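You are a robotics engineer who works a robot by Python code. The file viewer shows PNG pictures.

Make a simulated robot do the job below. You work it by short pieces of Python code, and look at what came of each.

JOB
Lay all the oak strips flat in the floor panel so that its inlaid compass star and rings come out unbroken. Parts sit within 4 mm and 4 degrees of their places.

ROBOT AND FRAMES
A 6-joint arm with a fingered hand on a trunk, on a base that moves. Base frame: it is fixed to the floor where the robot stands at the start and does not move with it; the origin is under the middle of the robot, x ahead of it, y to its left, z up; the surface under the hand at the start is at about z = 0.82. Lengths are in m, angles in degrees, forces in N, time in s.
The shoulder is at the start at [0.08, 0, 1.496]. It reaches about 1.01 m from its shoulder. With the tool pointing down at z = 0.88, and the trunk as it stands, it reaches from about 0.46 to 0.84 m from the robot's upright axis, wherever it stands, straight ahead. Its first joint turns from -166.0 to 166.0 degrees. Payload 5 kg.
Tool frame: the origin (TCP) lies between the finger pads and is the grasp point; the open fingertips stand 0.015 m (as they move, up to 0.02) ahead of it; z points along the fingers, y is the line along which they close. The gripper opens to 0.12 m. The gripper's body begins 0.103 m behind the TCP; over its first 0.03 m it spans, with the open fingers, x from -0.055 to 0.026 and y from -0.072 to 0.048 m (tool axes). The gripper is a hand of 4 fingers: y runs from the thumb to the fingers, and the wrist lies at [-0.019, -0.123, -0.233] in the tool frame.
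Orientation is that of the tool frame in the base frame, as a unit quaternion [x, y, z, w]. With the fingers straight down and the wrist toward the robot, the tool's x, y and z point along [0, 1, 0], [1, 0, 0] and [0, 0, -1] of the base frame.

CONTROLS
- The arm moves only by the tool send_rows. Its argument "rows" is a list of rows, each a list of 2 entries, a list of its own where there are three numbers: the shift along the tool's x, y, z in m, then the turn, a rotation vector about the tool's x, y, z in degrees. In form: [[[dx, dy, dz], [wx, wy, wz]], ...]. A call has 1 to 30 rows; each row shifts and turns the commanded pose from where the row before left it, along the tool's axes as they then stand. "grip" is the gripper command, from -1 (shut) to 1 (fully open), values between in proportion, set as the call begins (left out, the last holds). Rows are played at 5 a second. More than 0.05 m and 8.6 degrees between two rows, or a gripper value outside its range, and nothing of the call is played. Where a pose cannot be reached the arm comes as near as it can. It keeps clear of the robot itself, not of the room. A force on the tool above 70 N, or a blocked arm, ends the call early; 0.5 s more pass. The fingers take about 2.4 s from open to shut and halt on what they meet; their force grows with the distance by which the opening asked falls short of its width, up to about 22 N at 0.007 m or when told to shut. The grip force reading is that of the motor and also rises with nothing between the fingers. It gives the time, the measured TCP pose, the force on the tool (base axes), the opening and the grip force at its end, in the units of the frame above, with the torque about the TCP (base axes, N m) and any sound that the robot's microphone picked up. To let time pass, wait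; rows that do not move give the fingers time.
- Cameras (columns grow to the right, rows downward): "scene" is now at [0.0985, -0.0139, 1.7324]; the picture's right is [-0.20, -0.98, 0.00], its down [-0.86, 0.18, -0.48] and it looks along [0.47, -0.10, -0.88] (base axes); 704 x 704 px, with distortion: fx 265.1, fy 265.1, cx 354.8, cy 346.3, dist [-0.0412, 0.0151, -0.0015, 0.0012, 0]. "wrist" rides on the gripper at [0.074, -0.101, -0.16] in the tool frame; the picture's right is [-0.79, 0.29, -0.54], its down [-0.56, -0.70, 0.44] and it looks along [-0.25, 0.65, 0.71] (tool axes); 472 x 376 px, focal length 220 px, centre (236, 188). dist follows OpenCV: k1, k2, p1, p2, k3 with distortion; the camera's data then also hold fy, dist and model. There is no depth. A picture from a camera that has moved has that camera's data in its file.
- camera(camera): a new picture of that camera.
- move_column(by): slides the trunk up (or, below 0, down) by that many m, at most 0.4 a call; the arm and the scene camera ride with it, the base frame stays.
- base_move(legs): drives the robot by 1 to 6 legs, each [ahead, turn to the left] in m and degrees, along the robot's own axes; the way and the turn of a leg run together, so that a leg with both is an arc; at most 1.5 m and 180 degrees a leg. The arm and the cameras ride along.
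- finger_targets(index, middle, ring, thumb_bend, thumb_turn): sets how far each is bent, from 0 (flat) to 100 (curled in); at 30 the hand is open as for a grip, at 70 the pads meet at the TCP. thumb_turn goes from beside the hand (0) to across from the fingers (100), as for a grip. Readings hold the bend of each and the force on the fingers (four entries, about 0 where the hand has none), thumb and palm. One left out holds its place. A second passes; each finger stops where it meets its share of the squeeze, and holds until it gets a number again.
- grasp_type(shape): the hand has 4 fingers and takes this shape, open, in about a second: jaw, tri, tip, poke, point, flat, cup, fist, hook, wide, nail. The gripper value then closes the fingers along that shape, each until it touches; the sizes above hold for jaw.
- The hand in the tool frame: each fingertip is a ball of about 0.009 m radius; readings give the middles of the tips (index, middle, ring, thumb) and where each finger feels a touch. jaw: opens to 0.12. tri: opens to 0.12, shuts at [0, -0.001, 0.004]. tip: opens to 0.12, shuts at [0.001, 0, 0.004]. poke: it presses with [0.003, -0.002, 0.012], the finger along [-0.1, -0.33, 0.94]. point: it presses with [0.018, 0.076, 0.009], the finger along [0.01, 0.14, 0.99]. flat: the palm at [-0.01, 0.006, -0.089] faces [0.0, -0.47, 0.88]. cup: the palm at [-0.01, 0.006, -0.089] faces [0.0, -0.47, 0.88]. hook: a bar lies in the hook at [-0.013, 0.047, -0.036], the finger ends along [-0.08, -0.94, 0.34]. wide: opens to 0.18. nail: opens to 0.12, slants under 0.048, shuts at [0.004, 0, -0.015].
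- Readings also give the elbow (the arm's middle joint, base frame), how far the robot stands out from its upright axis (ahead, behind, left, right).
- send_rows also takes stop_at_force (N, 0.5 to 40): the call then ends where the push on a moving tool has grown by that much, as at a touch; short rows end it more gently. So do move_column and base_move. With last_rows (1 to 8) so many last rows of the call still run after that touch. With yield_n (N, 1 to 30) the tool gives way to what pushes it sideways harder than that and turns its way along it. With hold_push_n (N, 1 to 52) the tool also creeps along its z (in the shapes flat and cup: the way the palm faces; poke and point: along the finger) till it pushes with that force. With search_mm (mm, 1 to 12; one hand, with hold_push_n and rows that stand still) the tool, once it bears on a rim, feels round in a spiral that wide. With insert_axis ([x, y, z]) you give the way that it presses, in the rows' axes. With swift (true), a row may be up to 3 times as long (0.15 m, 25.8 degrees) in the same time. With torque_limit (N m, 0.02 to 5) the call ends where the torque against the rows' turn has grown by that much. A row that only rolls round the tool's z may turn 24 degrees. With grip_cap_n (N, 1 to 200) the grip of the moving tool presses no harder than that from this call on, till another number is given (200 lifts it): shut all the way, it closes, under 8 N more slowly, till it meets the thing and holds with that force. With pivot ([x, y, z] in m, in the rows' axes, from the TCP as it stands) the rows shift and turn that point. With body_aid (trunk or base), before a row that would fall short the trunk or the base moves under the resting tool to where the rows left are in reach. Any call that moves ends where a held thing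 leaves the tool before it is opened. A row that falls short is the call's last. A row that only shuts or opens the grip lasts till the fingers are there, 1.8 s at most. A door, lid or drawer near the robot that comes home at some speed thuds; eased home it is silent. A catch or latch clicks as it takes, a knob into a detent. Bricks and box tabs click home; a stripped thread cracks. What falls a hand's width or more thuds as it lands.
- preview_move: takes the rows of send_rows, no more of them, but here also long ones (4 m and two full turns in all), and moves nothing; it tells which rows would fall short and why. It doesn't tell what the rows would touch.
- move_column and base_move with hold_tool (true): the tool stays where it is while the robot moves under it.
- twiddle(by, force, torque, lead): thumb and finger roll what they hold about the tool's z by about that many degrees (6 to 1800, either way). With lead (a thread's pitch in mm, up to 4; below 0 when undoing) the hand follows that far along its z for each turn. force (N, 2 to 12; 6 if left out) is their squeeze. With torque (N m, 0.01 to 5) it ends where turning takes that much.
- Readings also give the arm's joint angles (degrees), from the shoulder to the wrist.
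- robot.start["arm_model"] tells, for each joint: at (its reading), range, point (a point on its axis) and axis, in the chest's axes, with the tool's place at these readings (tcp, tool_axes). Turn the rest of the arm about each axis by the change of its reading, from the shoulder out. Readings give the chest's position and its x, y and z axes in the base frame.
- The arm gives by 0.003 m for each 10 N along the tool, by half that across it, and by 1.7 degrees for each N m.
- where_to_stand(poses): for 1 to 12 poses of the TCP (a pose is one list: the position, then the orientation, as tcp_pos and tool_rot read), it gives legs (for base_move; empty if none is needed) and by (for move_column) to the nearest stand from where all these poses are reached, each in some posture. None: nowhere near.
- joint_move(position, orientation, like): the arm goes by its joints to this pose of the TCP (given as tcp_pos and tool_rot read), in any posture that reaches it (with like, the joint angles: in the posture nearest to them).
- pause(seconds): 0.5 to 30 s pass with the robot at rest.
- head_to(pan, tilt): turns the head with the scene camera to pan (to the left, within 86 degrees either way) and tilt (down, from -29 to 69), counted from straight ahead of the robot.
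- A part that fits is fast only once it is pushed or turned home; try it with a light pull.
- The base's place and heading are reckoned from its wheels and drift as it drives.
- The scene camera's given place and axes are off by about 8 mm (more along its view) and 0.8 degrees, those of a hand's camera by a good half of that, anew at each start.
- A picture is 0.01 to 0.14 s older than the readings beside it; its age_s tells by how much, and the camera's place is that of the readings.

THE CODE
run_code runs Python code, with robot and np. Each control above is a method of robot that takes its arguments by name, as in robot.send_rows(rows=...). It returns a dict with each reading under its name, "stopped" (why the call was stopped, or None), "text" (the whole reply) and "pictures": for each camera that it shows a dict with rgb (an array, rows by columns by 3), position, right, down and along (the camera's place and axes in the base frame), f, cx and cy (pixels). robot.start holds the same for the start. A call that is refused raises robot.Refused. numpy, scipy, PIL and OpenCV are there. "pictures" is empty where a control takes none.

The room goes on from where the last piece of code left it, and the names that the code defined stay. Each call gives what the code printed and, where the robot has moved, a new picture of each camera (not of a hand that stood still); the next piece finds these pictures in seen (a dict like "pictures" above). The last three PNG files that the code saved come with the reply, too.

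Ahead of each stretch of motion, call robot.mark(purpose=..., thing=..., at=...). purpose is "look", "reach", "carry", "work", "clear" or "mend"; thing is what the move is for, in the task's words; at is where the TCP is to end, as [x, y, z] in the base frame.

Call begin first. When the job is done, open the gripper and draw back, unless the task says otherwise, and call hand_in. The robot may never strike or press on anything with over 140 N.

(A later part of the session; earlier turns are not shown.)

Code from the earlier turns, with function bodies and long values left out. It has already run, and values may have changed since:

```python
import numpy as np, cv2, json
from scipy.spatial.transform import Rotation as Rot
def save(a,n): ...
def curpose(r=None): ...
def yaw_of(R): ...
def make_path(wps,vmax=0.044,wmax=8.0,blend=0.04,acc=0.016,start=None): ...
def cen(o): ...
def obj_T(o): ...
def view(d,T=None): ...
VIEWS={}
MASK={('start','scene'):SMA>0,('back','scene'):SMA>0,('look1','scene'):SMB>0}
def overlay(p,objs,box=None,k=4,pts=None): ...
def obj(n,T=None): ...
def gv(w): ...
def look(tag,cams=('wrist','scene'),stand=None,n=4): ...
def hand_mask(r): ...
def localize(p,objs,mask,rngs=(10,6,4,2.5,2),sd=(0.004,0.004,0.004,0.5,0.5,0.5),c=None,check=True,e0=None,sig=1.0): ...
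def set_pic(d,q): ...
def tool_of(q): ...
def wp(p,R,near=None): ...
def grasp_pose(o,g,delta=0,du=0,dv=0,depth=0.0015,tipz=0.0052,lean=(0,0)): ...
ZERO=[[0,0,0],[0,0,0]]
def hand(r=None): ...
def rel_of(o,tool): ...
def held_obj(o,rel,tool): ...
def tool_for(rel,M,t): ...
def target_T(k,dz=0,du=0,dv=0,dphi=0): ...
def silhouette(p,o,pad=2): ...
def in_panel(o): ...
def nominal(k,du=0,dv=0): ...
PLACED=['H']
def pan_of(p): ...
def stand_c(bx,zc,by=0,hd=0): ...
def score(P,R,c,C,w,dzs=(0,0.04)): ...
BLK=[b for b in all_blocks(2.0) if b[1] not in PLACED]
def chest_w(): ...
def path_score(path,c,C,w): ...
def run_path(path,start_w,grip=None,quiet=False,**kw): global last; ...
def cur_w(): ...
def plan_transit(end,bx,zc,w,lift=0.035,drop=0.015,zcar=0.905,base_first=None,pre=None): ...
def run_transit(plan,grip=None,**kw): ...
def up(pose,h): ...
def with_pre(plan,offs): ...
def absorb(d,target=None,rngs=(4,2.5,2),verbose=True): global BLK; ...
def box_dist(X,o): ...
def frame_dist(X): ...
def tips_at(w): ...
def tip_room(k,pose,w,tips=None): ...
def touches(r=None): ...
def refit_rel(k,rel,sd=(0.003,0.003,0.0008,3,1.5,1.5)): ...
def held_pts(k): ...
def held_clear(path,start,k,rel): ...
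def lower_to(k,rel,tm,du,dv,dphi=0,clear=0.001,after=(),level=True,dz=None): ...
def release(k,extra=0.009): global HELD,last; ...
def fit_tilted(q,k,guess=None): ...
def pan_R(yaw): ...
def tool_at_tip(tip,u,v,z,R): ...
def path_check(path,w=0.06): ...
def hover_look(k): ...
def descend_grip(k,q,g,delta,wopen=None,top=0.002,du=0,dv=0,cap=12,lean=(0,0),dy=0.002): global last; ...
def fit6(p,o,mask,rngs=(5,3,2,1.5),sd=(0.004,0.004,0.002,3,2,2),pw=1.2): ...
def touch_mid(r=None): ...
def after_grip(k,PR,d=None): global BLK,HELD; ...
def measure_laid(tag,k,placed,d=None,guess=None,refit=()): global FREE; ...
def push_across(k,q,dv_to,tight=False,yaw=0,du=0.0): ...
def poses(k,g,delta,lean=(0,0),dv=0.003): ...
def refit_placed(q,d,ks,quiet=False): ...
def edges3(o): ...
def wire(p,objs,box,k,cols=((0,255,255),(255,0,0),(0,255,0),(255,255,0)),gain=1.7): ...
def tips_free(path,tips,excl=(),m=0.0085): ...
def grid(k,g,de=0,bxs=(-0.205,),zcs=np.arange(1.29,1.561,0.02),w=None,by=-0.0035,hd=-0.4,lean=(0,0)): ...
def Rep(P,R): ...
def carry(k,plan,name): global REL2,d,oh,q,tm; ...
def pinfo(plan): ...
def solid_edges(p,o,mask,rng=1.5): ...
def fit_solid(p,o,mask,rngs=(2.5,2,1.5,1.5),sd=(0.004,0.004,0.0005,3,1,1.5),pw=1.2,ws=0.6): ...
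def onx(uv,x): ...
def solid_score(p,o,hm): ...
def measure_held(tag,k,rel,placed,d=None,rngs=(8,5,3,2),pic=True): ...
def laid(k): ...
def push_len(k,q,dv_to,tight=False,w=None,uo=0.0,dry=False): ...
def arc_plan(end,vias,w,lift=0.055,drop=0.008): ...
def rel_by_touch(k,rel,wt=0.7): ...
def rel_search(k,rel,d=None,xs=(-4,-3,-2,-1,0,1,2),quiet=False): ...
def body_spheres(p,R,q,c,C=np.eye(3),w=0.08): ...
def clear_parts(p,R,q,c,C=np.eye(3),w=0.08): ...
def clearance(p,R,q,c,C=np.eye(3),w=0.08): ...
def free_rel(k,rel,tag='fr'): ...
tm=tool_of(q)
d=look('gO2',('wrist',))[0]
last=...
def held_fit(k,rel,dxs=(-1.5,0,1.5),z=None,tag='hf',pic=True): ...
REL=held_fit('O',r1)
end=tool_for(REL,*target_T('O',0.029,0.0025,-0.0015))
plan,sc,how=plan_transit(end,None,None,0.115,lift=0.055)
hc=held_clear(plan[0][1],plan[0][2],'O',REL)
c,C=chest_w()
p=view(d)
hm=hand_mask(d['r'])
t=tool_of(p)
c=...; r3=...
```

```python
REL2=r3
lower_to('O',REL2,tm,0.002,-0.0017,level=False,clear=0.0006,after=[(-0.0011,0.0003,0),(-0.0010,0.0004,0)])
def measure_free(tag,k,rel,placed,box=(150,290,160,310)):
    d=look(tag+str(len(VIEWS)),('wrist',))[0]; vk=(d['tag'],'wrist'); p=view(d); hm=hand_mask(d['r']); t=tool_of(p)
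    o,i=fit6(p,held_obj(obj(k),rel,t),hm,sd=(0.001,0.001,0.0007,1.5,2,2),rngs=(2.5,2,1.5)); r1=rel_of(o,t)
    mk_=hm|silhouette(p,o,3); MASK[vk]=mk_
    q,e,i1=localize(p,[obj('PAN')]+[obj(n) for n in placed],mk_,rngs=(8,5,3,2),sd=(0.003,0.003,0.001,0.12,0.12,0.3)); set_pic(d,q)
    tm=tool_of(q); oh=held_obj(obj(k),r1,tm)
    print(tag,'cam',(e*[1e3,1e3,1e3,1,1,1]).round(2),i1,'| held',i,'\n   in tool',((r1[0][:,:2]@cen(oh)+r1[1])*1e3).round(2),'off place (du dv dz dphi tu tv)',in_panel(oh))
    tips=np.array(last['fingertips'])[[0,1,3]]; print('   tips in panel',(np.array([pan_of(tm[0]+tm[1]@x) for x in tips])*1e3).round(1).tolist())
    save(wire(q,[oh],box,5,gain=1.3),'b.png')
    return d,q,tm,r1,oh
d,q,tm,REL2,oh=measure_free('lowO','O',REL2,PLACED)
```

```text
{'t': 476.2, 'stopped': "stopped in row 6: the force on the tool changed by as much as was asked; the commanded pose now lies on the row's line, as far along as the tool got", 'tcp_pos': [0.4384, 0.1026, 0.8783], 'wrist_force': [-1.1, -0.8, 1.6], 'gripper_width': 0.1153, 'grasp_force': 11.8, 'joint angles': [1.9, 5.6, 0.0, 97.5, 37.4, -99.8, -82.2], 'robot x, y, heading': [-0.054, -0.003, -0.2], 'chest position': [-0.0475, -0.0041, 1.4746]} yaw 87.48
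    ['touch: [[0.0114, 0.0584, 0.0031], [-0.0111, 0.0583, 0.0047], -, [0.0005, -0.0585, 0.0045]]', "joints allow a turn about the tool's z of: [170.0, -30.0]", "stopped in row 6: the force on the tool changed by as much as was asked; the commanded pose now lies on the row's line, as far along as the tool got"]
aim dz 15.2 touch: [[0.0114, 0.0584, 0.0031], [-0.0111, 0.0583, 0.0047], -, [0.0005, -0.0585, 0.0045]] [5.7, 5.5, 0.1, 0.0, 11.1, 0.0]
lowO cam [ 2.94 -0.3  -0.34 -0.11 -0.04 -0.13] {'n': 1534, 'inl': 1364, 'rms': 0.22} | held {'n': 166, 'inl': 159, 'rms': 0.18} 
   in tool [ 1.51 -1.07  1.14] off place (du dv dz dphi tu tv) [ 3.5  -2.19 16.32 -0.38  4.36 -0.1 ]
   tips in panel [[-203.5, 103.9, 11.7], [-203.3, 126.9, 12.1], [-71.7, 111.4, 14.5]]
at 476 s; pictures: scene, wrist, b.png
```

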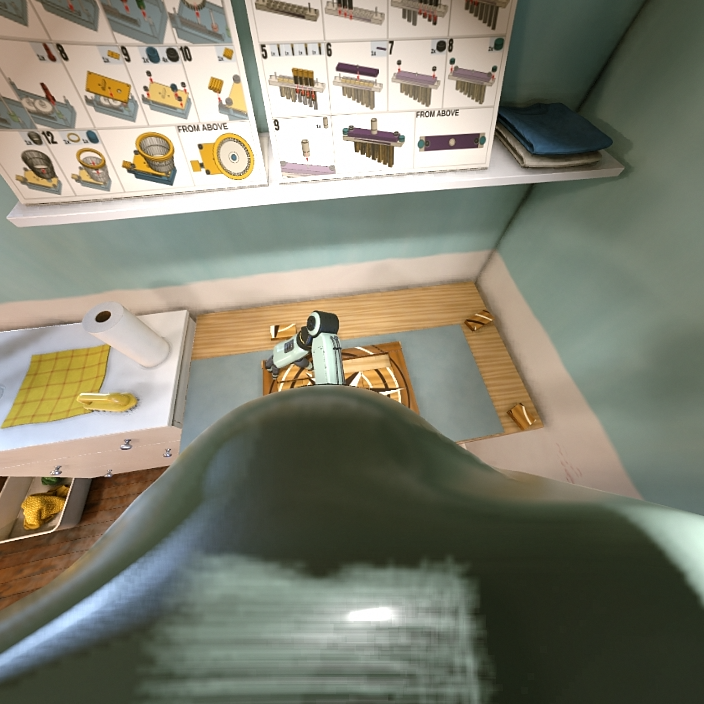

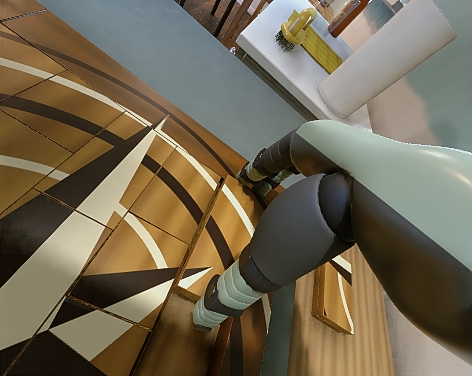

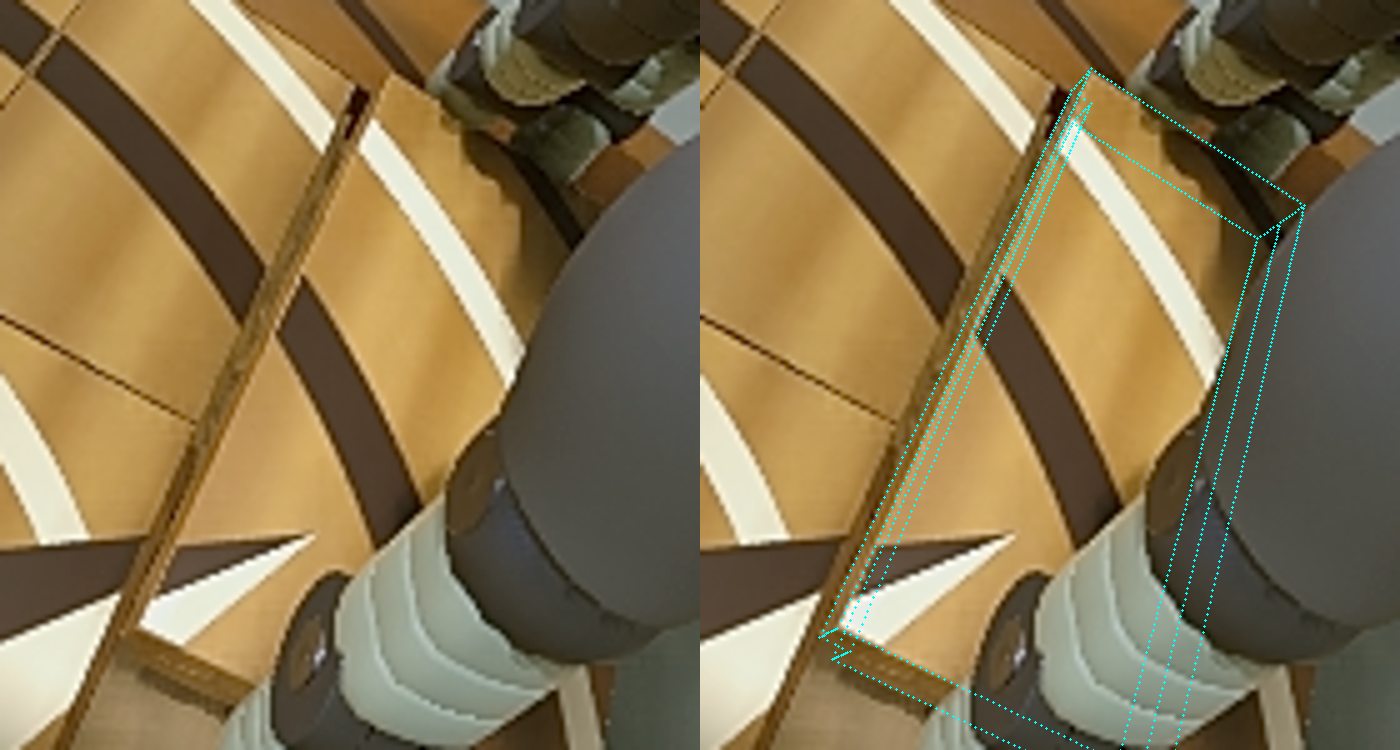

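```python
hand(); print(last['text'][-1500:])
print(obj('O'))
o=oh; M_,t_=obj_T(o)
def corners_pan(o,lap=0.005):
    M_,t_=obj_T(o); out={}
    for nm,(v,z) in dict(near_top=(o['v0'],0),near_ledge=(o['v0'],-0.009),near_bot=(o['v0']+lap,-0.018),far_top=(o['v1'],0),far_bot=(o['v1'],-0.018)).items():
        out[nm]=[(pan_of(M_@np.array([u,v,z])+t_)*1e3).round(1).tolist() for u in(o['u0'],o['u1'])]
    return out
for k_,v_ in corners_pan(oh).items(): print(k_,v_)
print({k:v for k,v in obj('PAN').items() if not isinstance(v,(list,np.ndarray))})
from PIL import Image
Image.fromarray(q['rgb'][150:376,130:330]).resize((1000,1130),Image.BICUBIC).save('a.png')
```

```text
w 0.1153 F 11.8 [5.7, 5.5, 0.1, 0.0, 11.1, 0.0] tips [[0.011, 0.0647, 0.0053], [-0.012, 0.065, 0.0052], [-0.0328, -0.0046, -0.0777], [0.0008, -0.0669, 0.0033]] force [-1.1, -0.8, 1.6]
t: 476.2
tcp_pos: [0.4384, 0.1026, 0.8783]
tool_rot: [0.022, 1.0, -0.002, 0.006]
wrist_force: [-1.1, -0.8, 1.6]
wrist_torque: [0.09, -0.04, 0.08]
gripper_width: 0.1153
grasp_force: 11.8
shape: tri
bend: [32.0, 33.0, 100.0, 22.0, 98.0]
finger forces: [5.7, 5.5, 0.1, 0.0, 11.1, 0.0]
fingertips: [[0.011, 0.0647, 0.0053], [-0.012, 0.065, 0.0052], [-0.0328, -0.0046, -0.0777], [0.0008, -0.0669, 0.0033]]
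touch: [[0.0114, 0.0584, 0.0031], [-0.0111, 0.0583, 0.0047], -, [0.0005, -0.0585, 0.0045]]
joint angles: [1.9, 5.6, 0.0, 97.5, 37.4, -99.8, -82.2]
elbow: [0.1078, -0.0043, 1.074]
joints allow a turn about the tool's z of: [170.0, -30.0]
trunk travel left (down, up): [-0.753, 0.087]
robot x, y, heading: [-0.054, -0.003, -0.2]
stands out: [0.544, 0.296, 0.338, 0.338]
chest position: [-0.0475, -0.0041, 1.4746]
chest axes: [[1.0, -0.0045, 0.0002], [0.0045, 1.0, 0.0001], [-0.0002, -0.0001, 1.0]]
head pan, tilt: [-11.5, 61.6]
stops so far: 3
stopped in row 6: the force on the tool changed by as much as was asked; the commanded pose now lies on the row's line, as far along as the tool got
{'row': 1, 'u0': np.float64(-0.19958700399405063), 'u1': np.float64(-0.08248163526350627), 'v0': np.float64(0.08612568605992957), 'v1': np.float64(0.14225996411138242), 'x': np.float64(0.5433548606262338), 'y': np.float64(-0.4798035881850618), 'phi': np.float64(173.53282757278006), 'z': np.float64(0.8520571856948563), 'ref': array([-0.1445,  0.116 ]), 'tilt': (np.float64(0.3607698501499847), np.float64(0.005128332260105736))}
near_top [[-196.3, 84.4, 14.1], [-79.2, 83.6, 14.3]]
near_ledge [[-196.3, 85.1, 5.1], [-79.1, 84.3, 5.3]]
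near_bot [[-196.2, 90.8, -3.5], [-79.1, 90.0, -3.3]]
far_top [[-195.9, 140.4, 18.4], [-78.8, 139.6, 18.5]]
far_bot [[-195.9, 141.7, 0.4], [-78.8, 141.0, 0.6]]
{'x': np.float64(0.3240171988984726), 'y': np.float64(-0.030965906594791336), 'phi': np.float64(-1.2525856495775587), 'z': np.float64(0.860763782043221), 'uL': np.float64(-0.2008834204148523), 'uR': np.float64(0.19926280142006284), 'vN': -0.1428, 'vF': np.float64(0.14163714524335927), 'oL': np.float64(-0.24995204333189802), 'oR': np.float64(0.24829968286499884), 'oN': np.float64(-0.17972000628613696), 'oF': np.float64(0.1793838155113935)}
at 476 s; pictures: a.png
```

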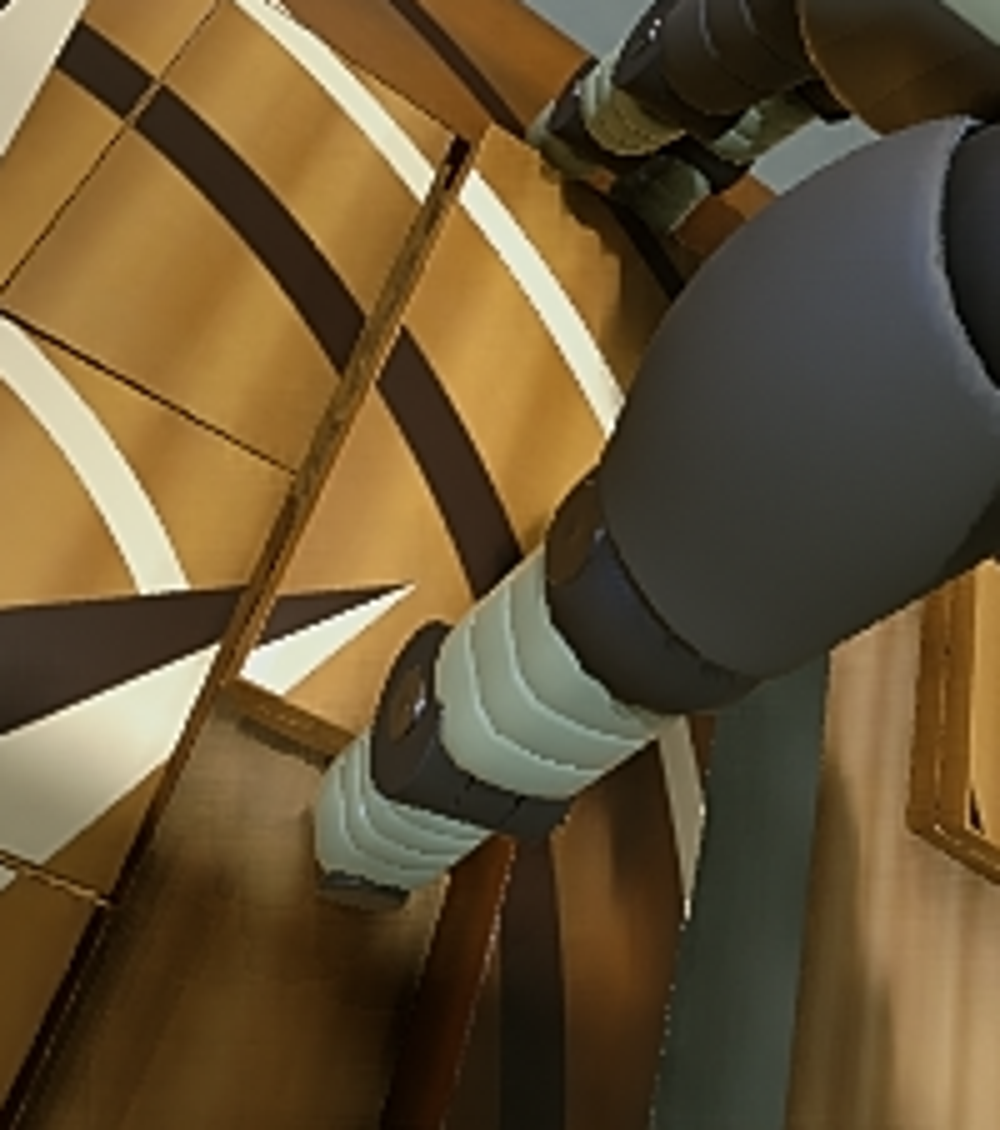

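```python
def strip_pose(k,rel,dz,du,dv,dphi=0,tu=0,tv=0):
    """all in mm / degrees; offsets of the middle of the strip's top face"""
    M,t=obj_T(obj('PAN')); c=cen(obj(k)); M2=M@Rot.from_rotvec([0,0,np.radians(dphi)]).as_matrix()@Rot.from_rotvec(np.radians([tu,tv,0])).as_matrix()
    return tool_for(rel,M2,t+M@np.array([c[0]+du*1e-3,c[1]+dv*1e-3,dz*1e-3])-M2[:,:2]@c)
def tips_pan(P,R): return (np.array([pan_of(P+R@x) for x in np.array(last['fingertips'])[[0,1,3]]])*1e3).round(1)
steps=[strip_pose('O',REL2,16.8,3.2,-2.7,-0.2,2.6,0),strip_pose('O',REL2,16.4,2.6,-2.7,0,0.8,0),strip_pose('O',REL2,15.4,1.8,-2.5,0,0.6,0.3),strip_pose('O',REL2,14.4,1.0,-2.2,0,0.6,0.6)]
print(tips_pan(*steps[-1]))
run_path(steps,tm,stop_at_force=4); print(touches(),last['finger forces'])
d,q,tm,REL2,oh=measure_free('lowO','O',REL2,PLACED)
for k_,v_ in corners_pan(oh).items(): print(k_,v_)
```

```text
[[-205.9  103.2   11.2]
 [-206.   126.1   10.1]
 [ -74.2  111.7   11.8]]
{'t': 477.3, 'stopped': None, 'tcp_pos': [0.4392, 0.1052, 0.8761], 'wrist_force': [-0.5, -0.5, -0.5], 'gripper_width': 0.1123, 'grasp_force': 12.6, 'joint angles': [1.6, 7.7, 0.0, 94.2, 37.8, -101.6, -80.6], 'robot x, y, heading': [-0.054, -0.003, -0.2], 'chest position': [-0.0486, -0.005, 1.4738]} yaw 87.71
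    ['touch: [[0.0108, 0.0572, 0.0027], [-0.0112, 0.0599, 0.0063], -, [-0.0005, -0.0589, 0.0034]]', "joints allow a turn about the tool's z of: [170.0, -30.0]"]
touch: [[0.0108, 0.0572, 0.0027], [-0.0112, 0.0599, 0.0063], -, [-0.0005, -0.0589, 0.0034]] [6.0, 6.2, 0.0, 0.1, 11.4, 0.0]
lowO cam [ 3.01 -0.51 -0.03 -0.07 -0.05 -0.06] {'n': 1536, 'inl': 1351, 'rms': 0.23} | held {'n': 173, 'inl': 168, 'rms': 0.2} 
   in tool [ 1.1  -0.55  0.82] off place (du dv dz dphi tu tv) [ 0.37 -1.61 14.18  0.24 -0.02 -0.25]
   tips in panel [[-207.8, 104.0, 10.6], [-206.0, 126.5, 9.0], [-74.1, 113.0, 11.9]]
near_top [[-199.1, 84.3, 13.9], [-82.0, 84.8, 14.5]]
near_ledge [[-199.1, 84.3, 4.9], [-82.0, 84.8, 5.5]]
near_bot [[-199.0, 89.3, -4.1], [-81.9, 89.8, -3.5]]
far_top [[-199.3, 140.4, 13.9], [-82.2, 140.9, 14.4]]
far_bot [[-199.3, 140.4, -4.1], [-82.2, 140.9, -3.6]]
at 477 s; pictures: scene, wrist, b.png
```

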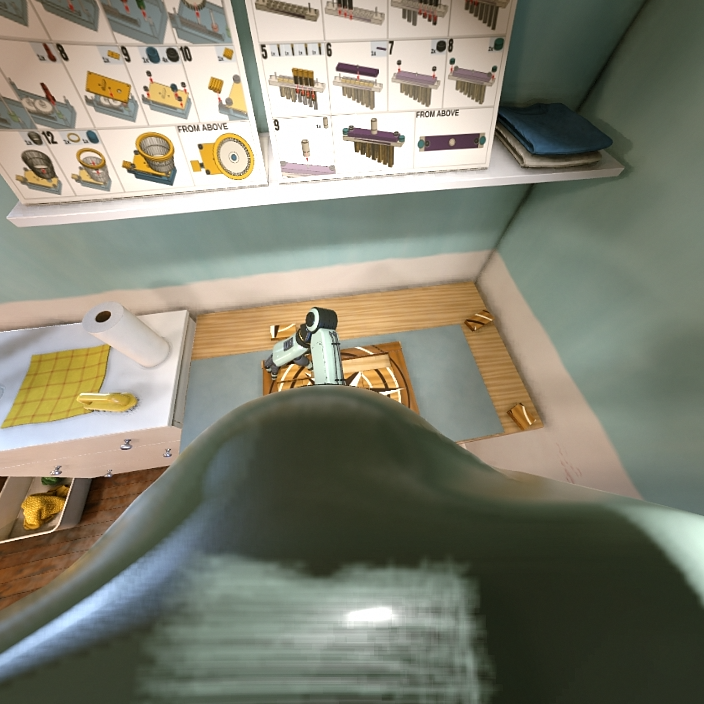

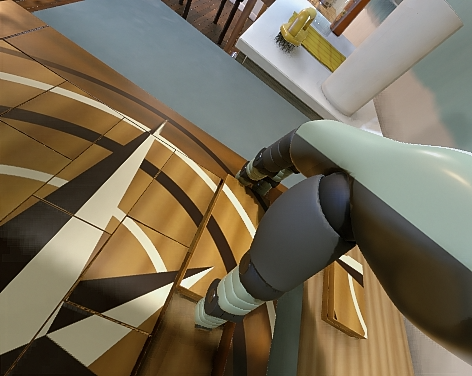

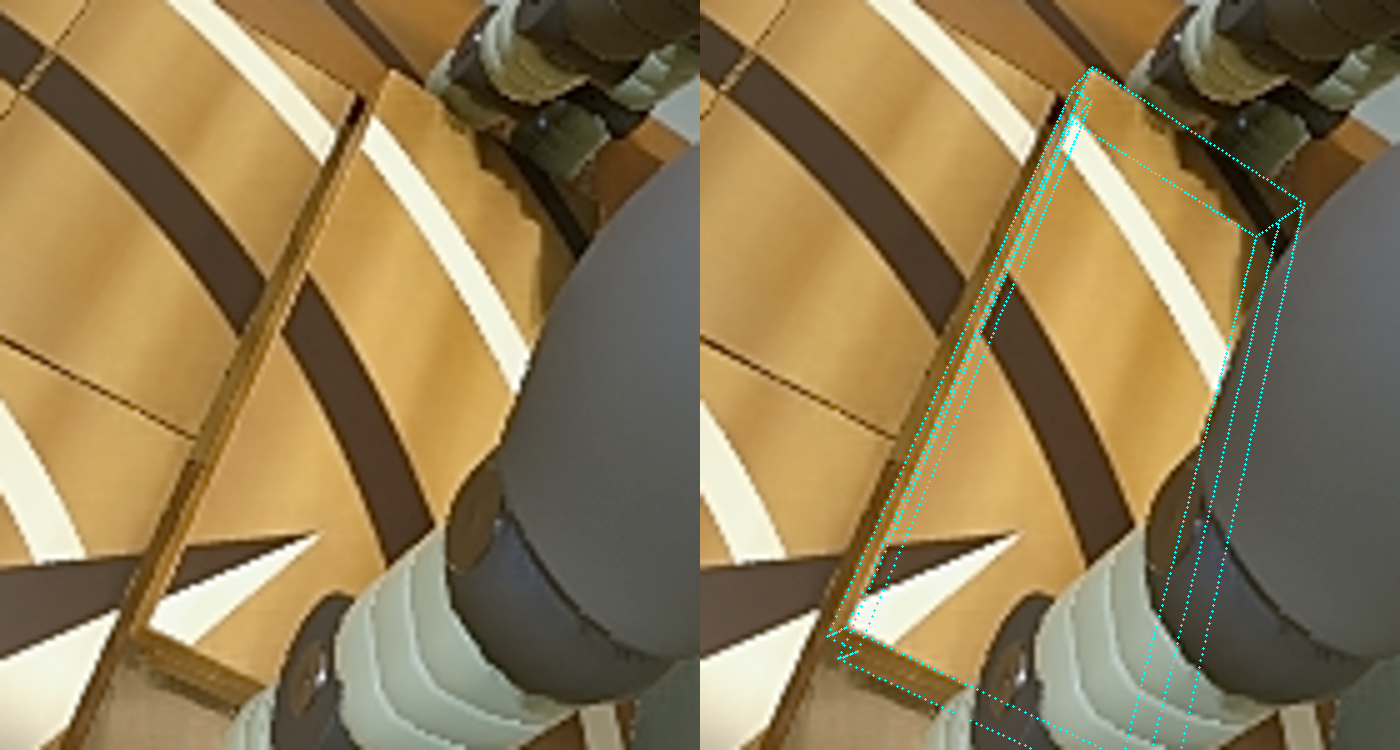

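```python
g=in_panel(oh); steps=[]
for f in(0.15,0.4,0.65,0.87,1.0):
    tv=g[5]+(5.5-g[5])*f; steps.append(strip_pose('O',REL2,14.2-58.5*np.sin(np.radians(tv)),g[0]+(1.3-g[0])*f,g[1]+(-1.3-g[1])*min(1,2*f),0.1,0,tv))
print(tips_pan(*steps[-1]),path_check(steps,0.115))
run_path(steps,tm,stop_at_force=4); print(touches(),last['finger forces'])
d,q,tm,REL2,oh=measure_free('lowO','O',REL2,PLACED)
for k_,v_ in corners_pan(oh).items(): print(k_,v_)
```

```text
[[-206.9  104.5   11.7]
 [-205.2  127.     9.9]
 [ -73.7  113.1   -0.3]] 13.8
{'t': 478.8, 'stopped': None, 'tcp_pos': [0.4395, 0.1028, 0.8704], 'wrist_force': [0.0, 0.1, -0.8], 'gripper_width': 0.112, 'grasp_force': 11.8, 'joint angles': [4.9, 7.7, 0.0, 91.0, 43.5, -100.6, -84.3], 'robot x, y, heading': [-0.054, -0.003, -0.2], 'chest position': [-0.0483, -0.0051, 1.4738]} yaw 87.67
    ['touch: [[0.0113, 0.0584, 0.0032], [-0.0123, 0.0587, 0.0053], -, [-0.0001, -0.0582, 0.0029]]', "joints allow a turn about the tool's z of: [170.0, -30.0]"]
touch: [[0.0113, 0.0584, 0.0032], [-0.0123, 0.0587, 0.0053], -, [-0.0001, -0.0582, 0.0029]] [6.0, 5.3, 0.0, 0.1, 11.8, 0.0]
lowO cam [ 3.45 -0.14  0.14 -0.11 -0.02 -0.01] {'n': 1484, 'inl': 1332, 'rms': 0.22} | held {'n': 172, 'inl': 165, 'rms': 0.18} 
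   in tool [ 0.97 -0.44  0.79] off place (du dv dz dphi tu tv) [ 1.16 -1.24  8.65  0.1  -0.56  5.54]
   tips in panel [[-206.9, 104.2, 12.0], [-205.5, 126.0, 10.6], [-74.7, 114.0, -0.8]]
near_top [[-198.1, 84.8, 14.6], [-81.5, 85.0, 3.3]]
near_ledge [[-199.0, 84.7, 5.6], [-82.4, 84.9, -5.7]]
near_bot [[-199.8, 89.6, -3.4], [-83.3, 89.8, -14.7]]
far_top [[-198.2, 140.9, 14.0], [-81.7, 141.1, 2.7]]
far_bot [[-200.0, 140.8, -3.9], [-83.4, 140.9, -15.2]]
at 479 s; pictures: scene, wrist, b.png
```

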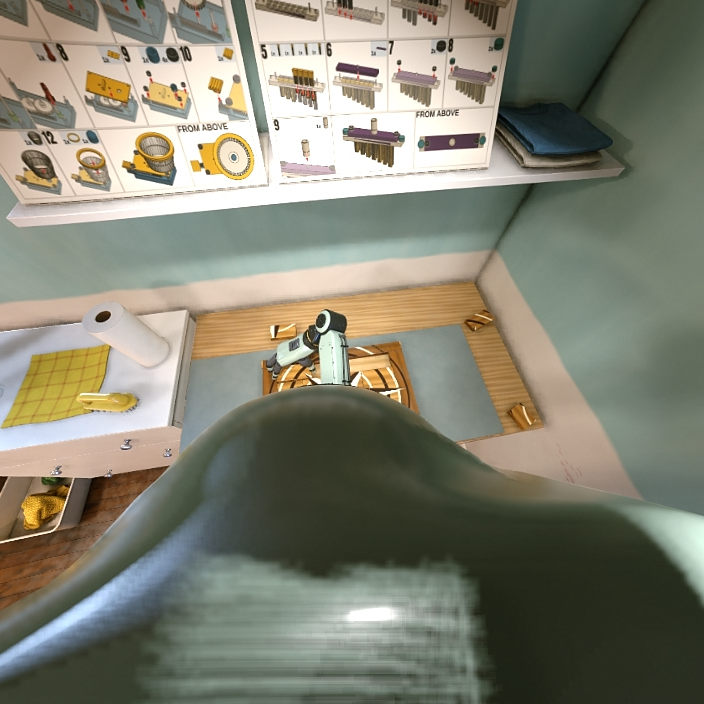

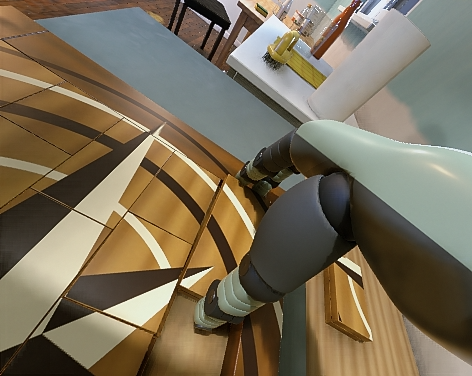

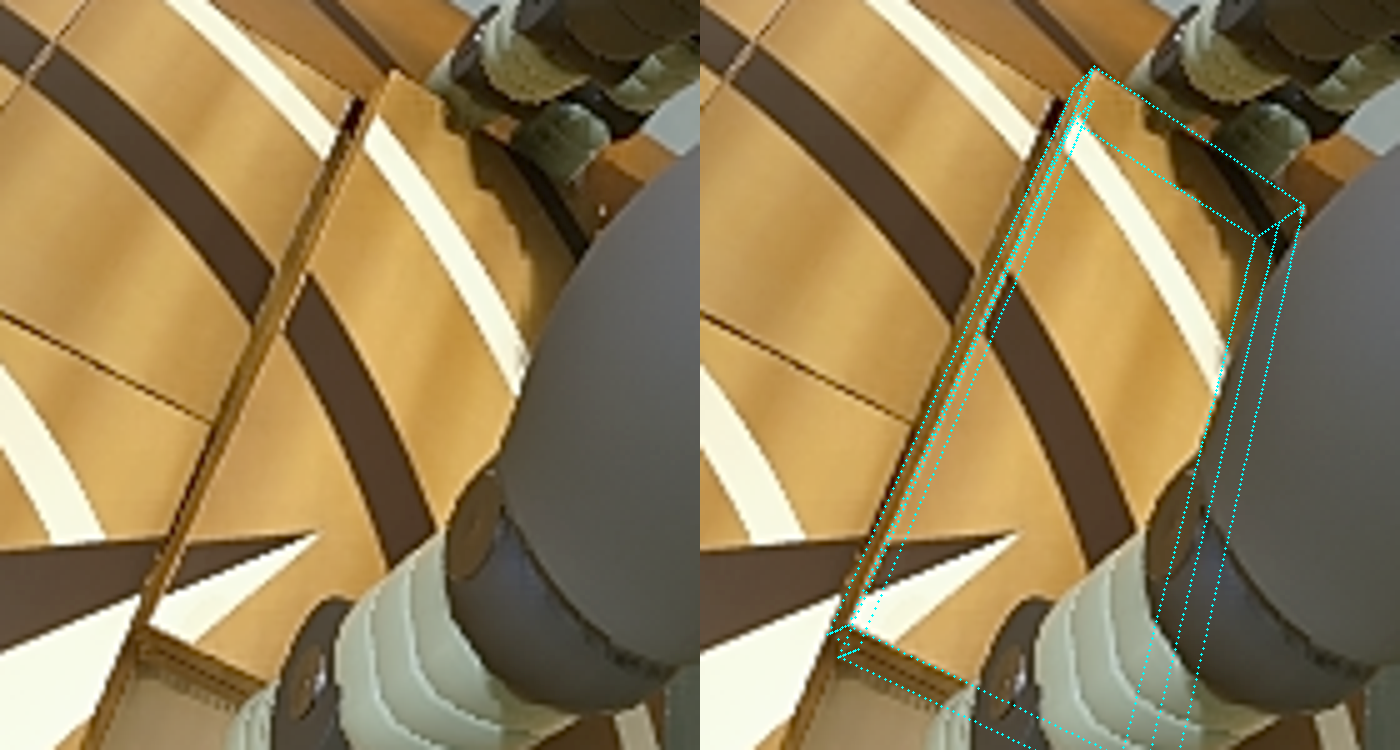

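```python
print([l for l in last['text'].split('\n') if l.startswith('bend')])
robot.mark(purpose='clear',thing='oak strip laid in the panel',at=[float(x) for x in curpose()[0]])
last=robot.finger_targets(index=27,middle=28,thumb_bend=28); HELD=None; hand(); print(touches())
oh=nominal('O',-0.0005,-0.0012); q=laid('O')
```

```text
['bend: [32.0, 32.0, 100.0, 34.0, 98.0]']
w 0.1303 F 0.0 [0.1, 0.0, 0.0, 0.0, 0.0, 0.0] tips [[0.0091, 0.0741, 0.003], [-0.0138, 0.074, 0.0037], [-0.0328, -0.0046, -0.0777], [-0.0024, -0.0707, 0.002]] force [0.5, 0.5, 0.8]
no touch
laidO165 O flat [-0.61 -1.39  0.34] {'n': 217, 'inl': 210, 'rms': 0.23} | free [ 0.15 -1.63  0.98  0.06  0.07 -0.59] {'n': 215, 'inl': 206, 'rms': 0.2}
   cam [ 3.46 -0.14  0.11 -0.11 -0.02 -0.01] {'n': 1579, 'inl': 1412, 'rms': 0.22}
at 480 s; pictures: scene, wrist, a.png
```

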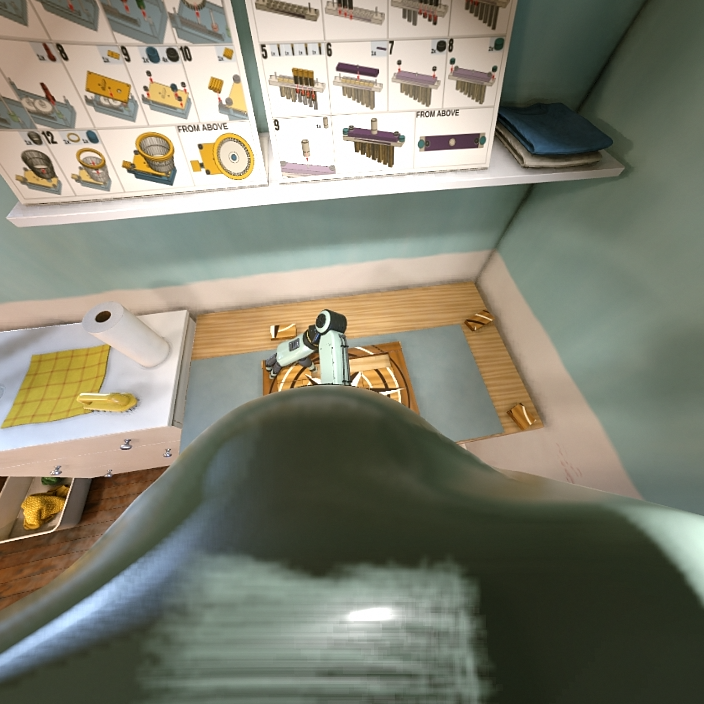

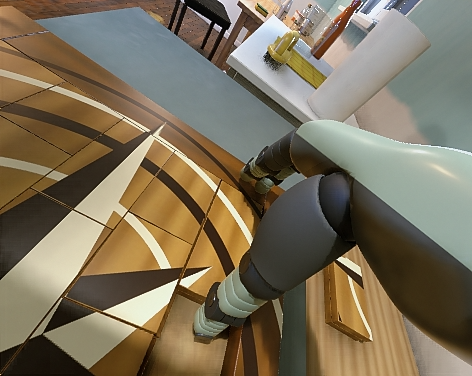

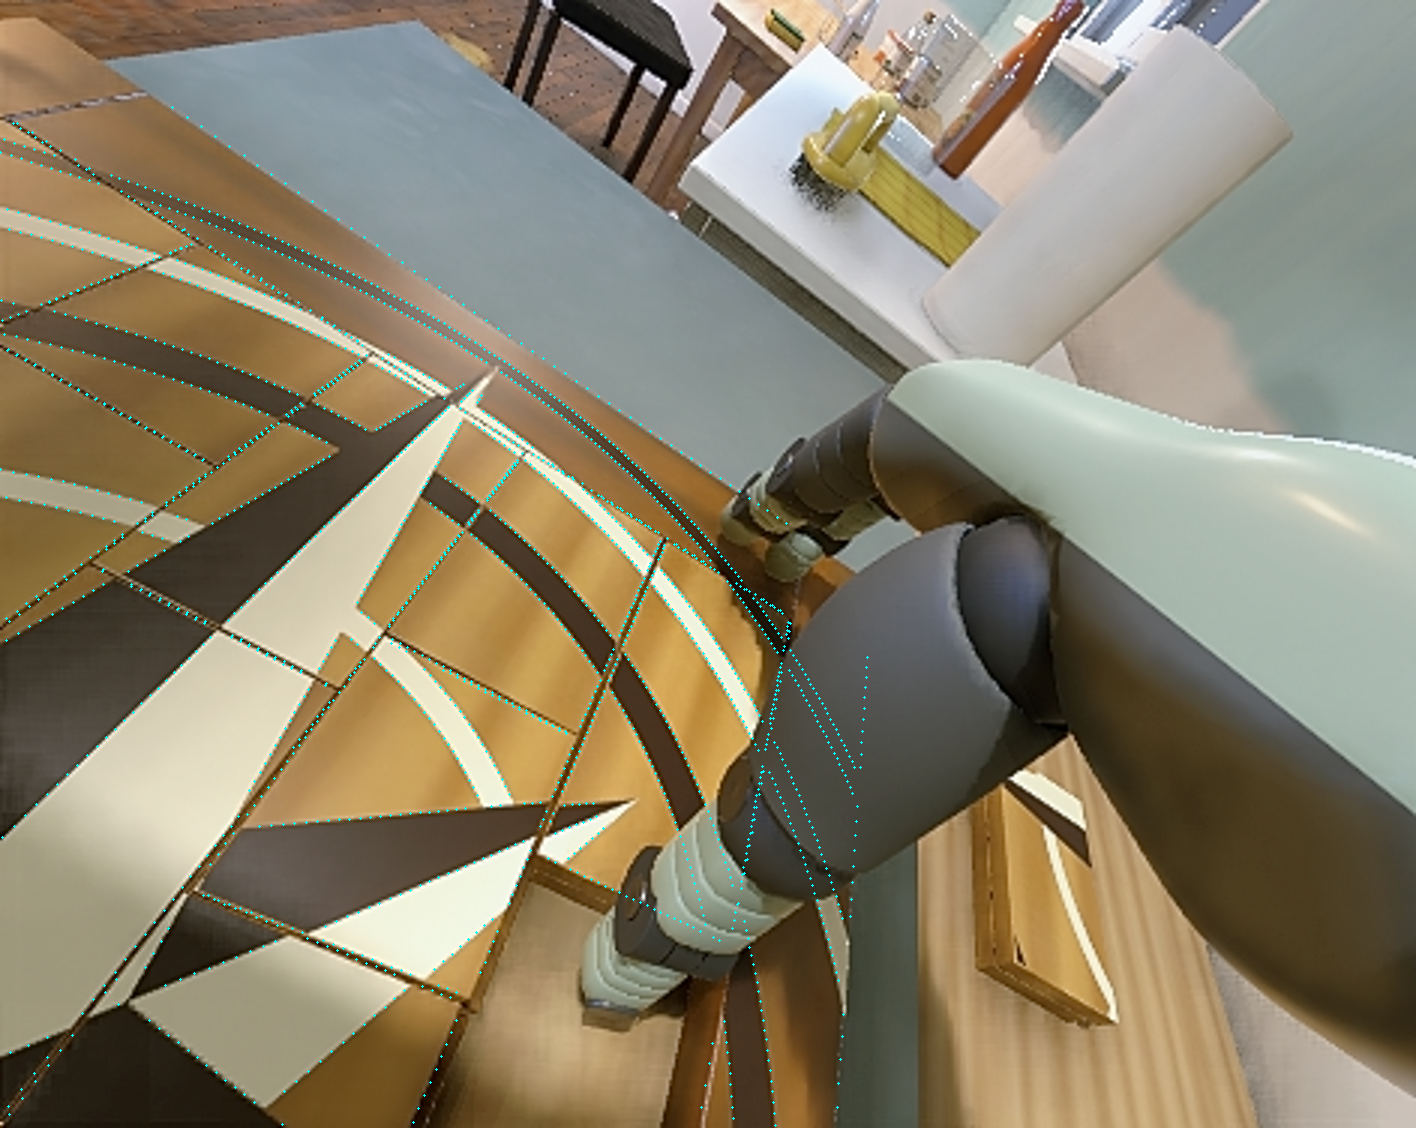

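```python
c,C=chest_w(); print(c)
for g,de in((-90,0),(90,0)):
    o=obj('J'); P,R=grasp_pose(o,g,de,depth=0.003); rel=rel_of(o,(P,R))
    print(g,'pick',[round(score(P,R,*stand_c(-0.048,z,-0.004,-0.05),0.12),1) for z in(1.44,1.474,1.49,1.5)])
    for tv in(0,6.5):
        b=strip_pose('J',rel,14.5-48*np.sin(np.radians(tv)),0,-1.3,0,0,tv)
        print('  tv',tv,[round(score(*b,*stand_c(-0.048,z,-0.004,-0.05),0.11,(0,0.02)),1) for z in(1.474,1.5,1.52,1.54,1.556)])
for g,de in((90,0),(-90,0)):
    o=obj('S'); P,R=grasp_pose(o,g,de,depth=0.003); rel=rel_of(o,(P,R))
    print('S',g,'pick',[round(score(P,R,*stand_c(-0.048,z,-0.004,-0.05),0.09),1) for z in(1.44,1.474,1.49,1.5)])
    for tv in(0,9):
        b=strip_pose('S',rel,14.5-35*np.sin(np.radians(tv)),0,-1.3,0,0,tv)
        print('  tv',tv,[round(score(*b,*stand_c(-0.048,z,-0.004,-0.05),0.085,(0,0.02)),1) for z in(1.474,1.5,1.52,1.54,1.556)])
```

```text
[-0.04747029 -0.0019419   1.4738    ]
-90 pick [np.float64(13.2), np.float64(8.0), np.float64(4.5), np.float64(1.4)]
  tv 0 [np.float64(0.4), np.float64(3.7), np.float64(6.4), np.float64(9.1), np.float64(11.3)]
  tv 6.5 [np.float64(1.8), np.float64(5.5), np.float64(8.3), np.float64(11.2), np.float64(13.5)]
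90 pick [np.float64(3.1), -99, -99, -99]
  tv 0 [np.float64(4.1), np.float64(7.4), np.float64(10.1), np.float64(12.8), np.float64(15.0)]
  tv 6.5 [np.float64(4.4), np.float64(7.5), np.float64(10.0), np.float64(12.5), np.float64(14.6)]
S 90 pick [np.float64(14.4), np.float64(9.7), np.float64(6.6), np.float64(4.2)]
  tv 0 [np.float64(-0.9), np.float64(2.5), np.float64(5.2), np.float64(8.0), np.float64(10.2)]
  tv 9 [np.float64(-1.3), np.float64(1.9), np.float64(4.4), np.float64(7.0), np.float64(9.2)]
S -90 pick [-99, -99, -99, -99]
  tv 0 [np.float64(7.1), np.float64(10.5), np.float64(13.1), np.float64(15.8), np.float64(17.9)]
  tv 9 [np.float64(7.6), np.float64(11.4), np.float64(14.3), np.float64(17.3), np.float64(19.6)]
at 480 s; pictures: none, as the robot has not moved
```

```python
pick,place=poses('J',-90,0)
plan,sc,how=plan_transit(up(pick,0.035),None,None,0.12,lift=0.035)
pl=with_pre(plan,[(0,-0.001,0.003)])
tips=np.array(last['fingertips'])[[0,1,3]]
print(sc,how,pinfo(plan),tips_free(pl[0][1],tips)); print([ (p.round(3).tolist(),round(yaw_of(R))) for p,R in pl[0][1]])
assert sc>3 and tips_free(pl[0][1],tips)[1:].min()>2
robot.mark(purpose='reach',thing='second oak strip of the far row',at=Rep(*pick))
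run_transit(pl,grip=gv(0.116))
q=hover_look('J')
```

```text
11.471300650813916 (0, 0, 0.5) [('arm', 9)] [  4.7   6.2  19.8  25.4  24.5  43.3  75.  101.1 112.  111.2]
[([0.44, 0.107, 0.874], 88), ([0.44, 0.107, 0.878], 88), ([0.442, 0.107, 0.896], 88), ([0.47, 0.112, 0.903], 88), ([0.511, 0.119, 0.901], 87), ([0.551, 0.126, 0.898], 87), ([0.591, 0.133, 0.895], 87), ([0.62, 0.138, 0.892], 87), ([0.633, 0.14, 0.883], 86), ([0.633, 0.14, 0.877], 86)]
{'t': 482.2, 'stopped': None, 'tcp_pos': [0.6321, 0.1352, 0.8768], 'wrist_force': [0.0, 0.0, 0.8], 'gripper_width': 0.116, 'grasp_force': 0.1, 'joint angles': [-1.6, 37.2, 0.0, 48.5, 37.5, -83.7, -88.4], 'robot x, y, heading': [-0.054, -0.003, -0.2], 'chest position': [-0.048, -0.0048, 1.4744]} yaw 86.21
    ["joints allow a turn about the tool's z of: [180.0, -20.0]"]
cam [ 2.6 -1.4 -0.5] {'J': (206, 0.15, [0.0, -0.1, -0.0]), 'PAN': (153, 0.39, '')}
('J',) x=0.6317 y=0.1396 phi=176.4845 u0=-0.0817 u1=0.0153 v0=0.0863 v1=0.1424 dz=-0.0001 tu=-0.0012 tv=0.0002
at 482 s; pictures: scene, wrist, a.png
```

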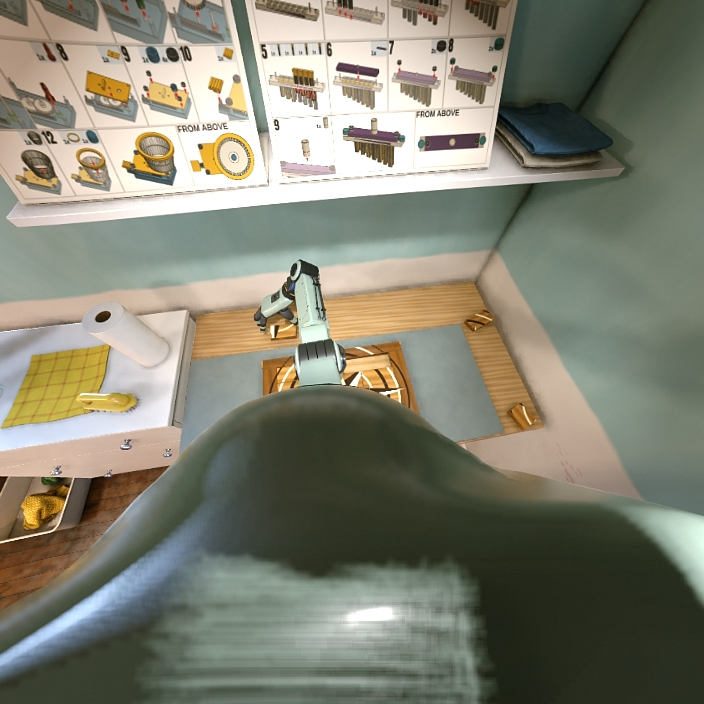

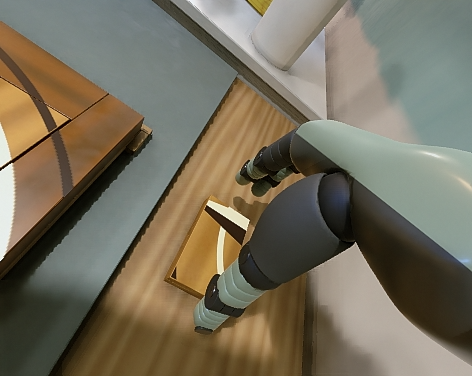

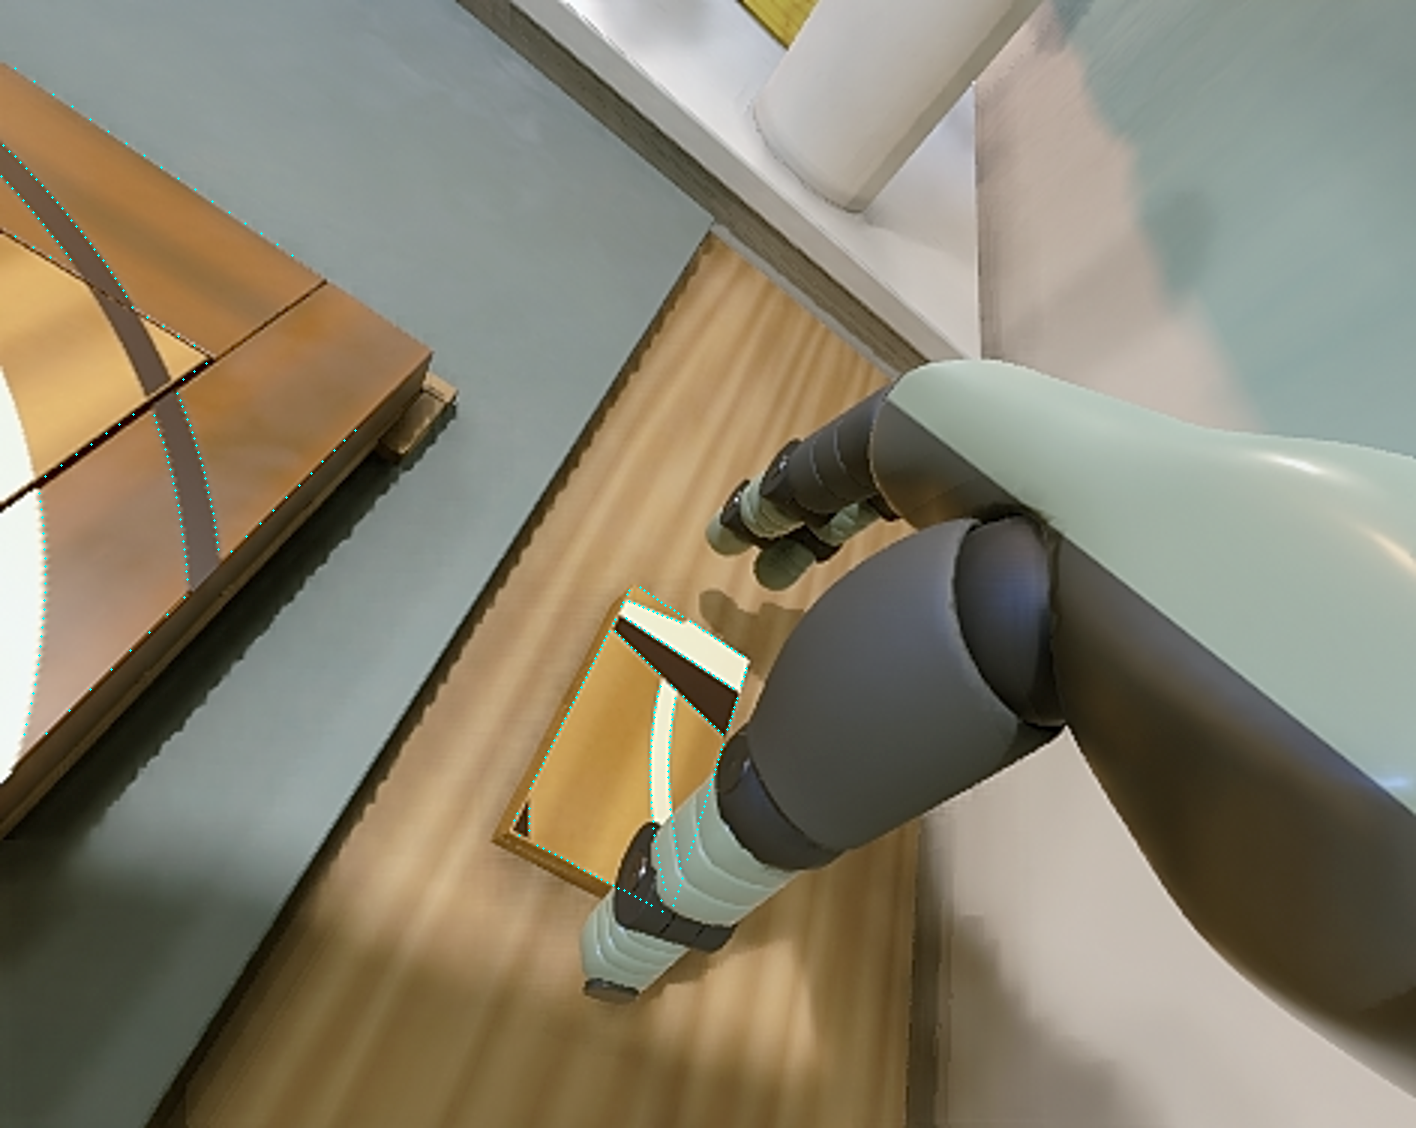

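```python
def descend_only(k,q,g,delta,top=0.0015,du=0,dv=0,dy=0.001,lean=(0,0),stop=5):
    tm=tool_of(q); P,R=grasp_pose(obj(k),g,delta,du,dv,depth=0.0052-top,lean=lean); P=P+R[:,1]*dy; h=tm[0][2]-P[2]
    y=yaw_of(tm[1]); path=make_path([wp(P+[0,0,h*0.55],R,y),wp(P,R,y)],start=tm,vmax=0.005,acc=0.004,blend=0.006)
    t0=curpose(); run_path(path,tm,quiet=True,stop_at_force=stop); t1=curpose()
    err=(t1[0]-t0[0])-(P-tm[0]); print('reading error',(err*1e3).round(1),'force',last['wrist_force'],touches())
    rel=rel_of(obj(k),(P+err,R)); d=look('dn'+k+str(len(VIEWS)),('wrist',))[0]; p=view(d); hm=hand_mask(d['r']); t=tool_of(p)
    o,i=fit6(p,held_obj(obj(k),rel,t),hm,sd=(0.002,0.002,0.0012,2,0.7,0.7),rngs=(4,3,2,1.5)); r1=rel_of(o,t)
    print('expected in tool',((rel[0][:,:2]@cen(o)+rel[1])*1e3).round(2),'seen',((r1[0][:,:2]@cen(o)+r1[1])*1e3).round(2),i)
    save(overlay(p,[o],box=(110,370,110,376),k=4),'a.png'); return r1
def close_on(k,rel,shift=(0,0,0)):
    global last,HELD,BLK
    last=robot.send_rows(rows=[[list(map(float,shift)),[0,0,0]]]+([ZERO] if any(shift) else []),grip=-1,grip_cap_n=12)
    for _ in range(3):
        if last['finger forces'][4]<12*0.55: last=robot.send_rows(rows=[ZERO]*2)
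    hand(); print(touches()); HELD=k; BLK=[b for b in BLK if b[1]!=k]
    return held_fit(k,(rel[0],rel[1]-np.array(shift)))
r1=descend_only('J',q,-90,0,top=0.0014,dv=0.001,dy=0.0005)
```

```text
reading error [0.8 0.2 0.3] force [0.3, -0.1, -0.2] no touch
expected in tool [-0.25 -0.75  1.65] seen [-1.25 -0.77  1.25] {'n': 144, 'inl': 138, 'rms': 0.14}
at 485 s; pictures: scene, wrist, a.png
```

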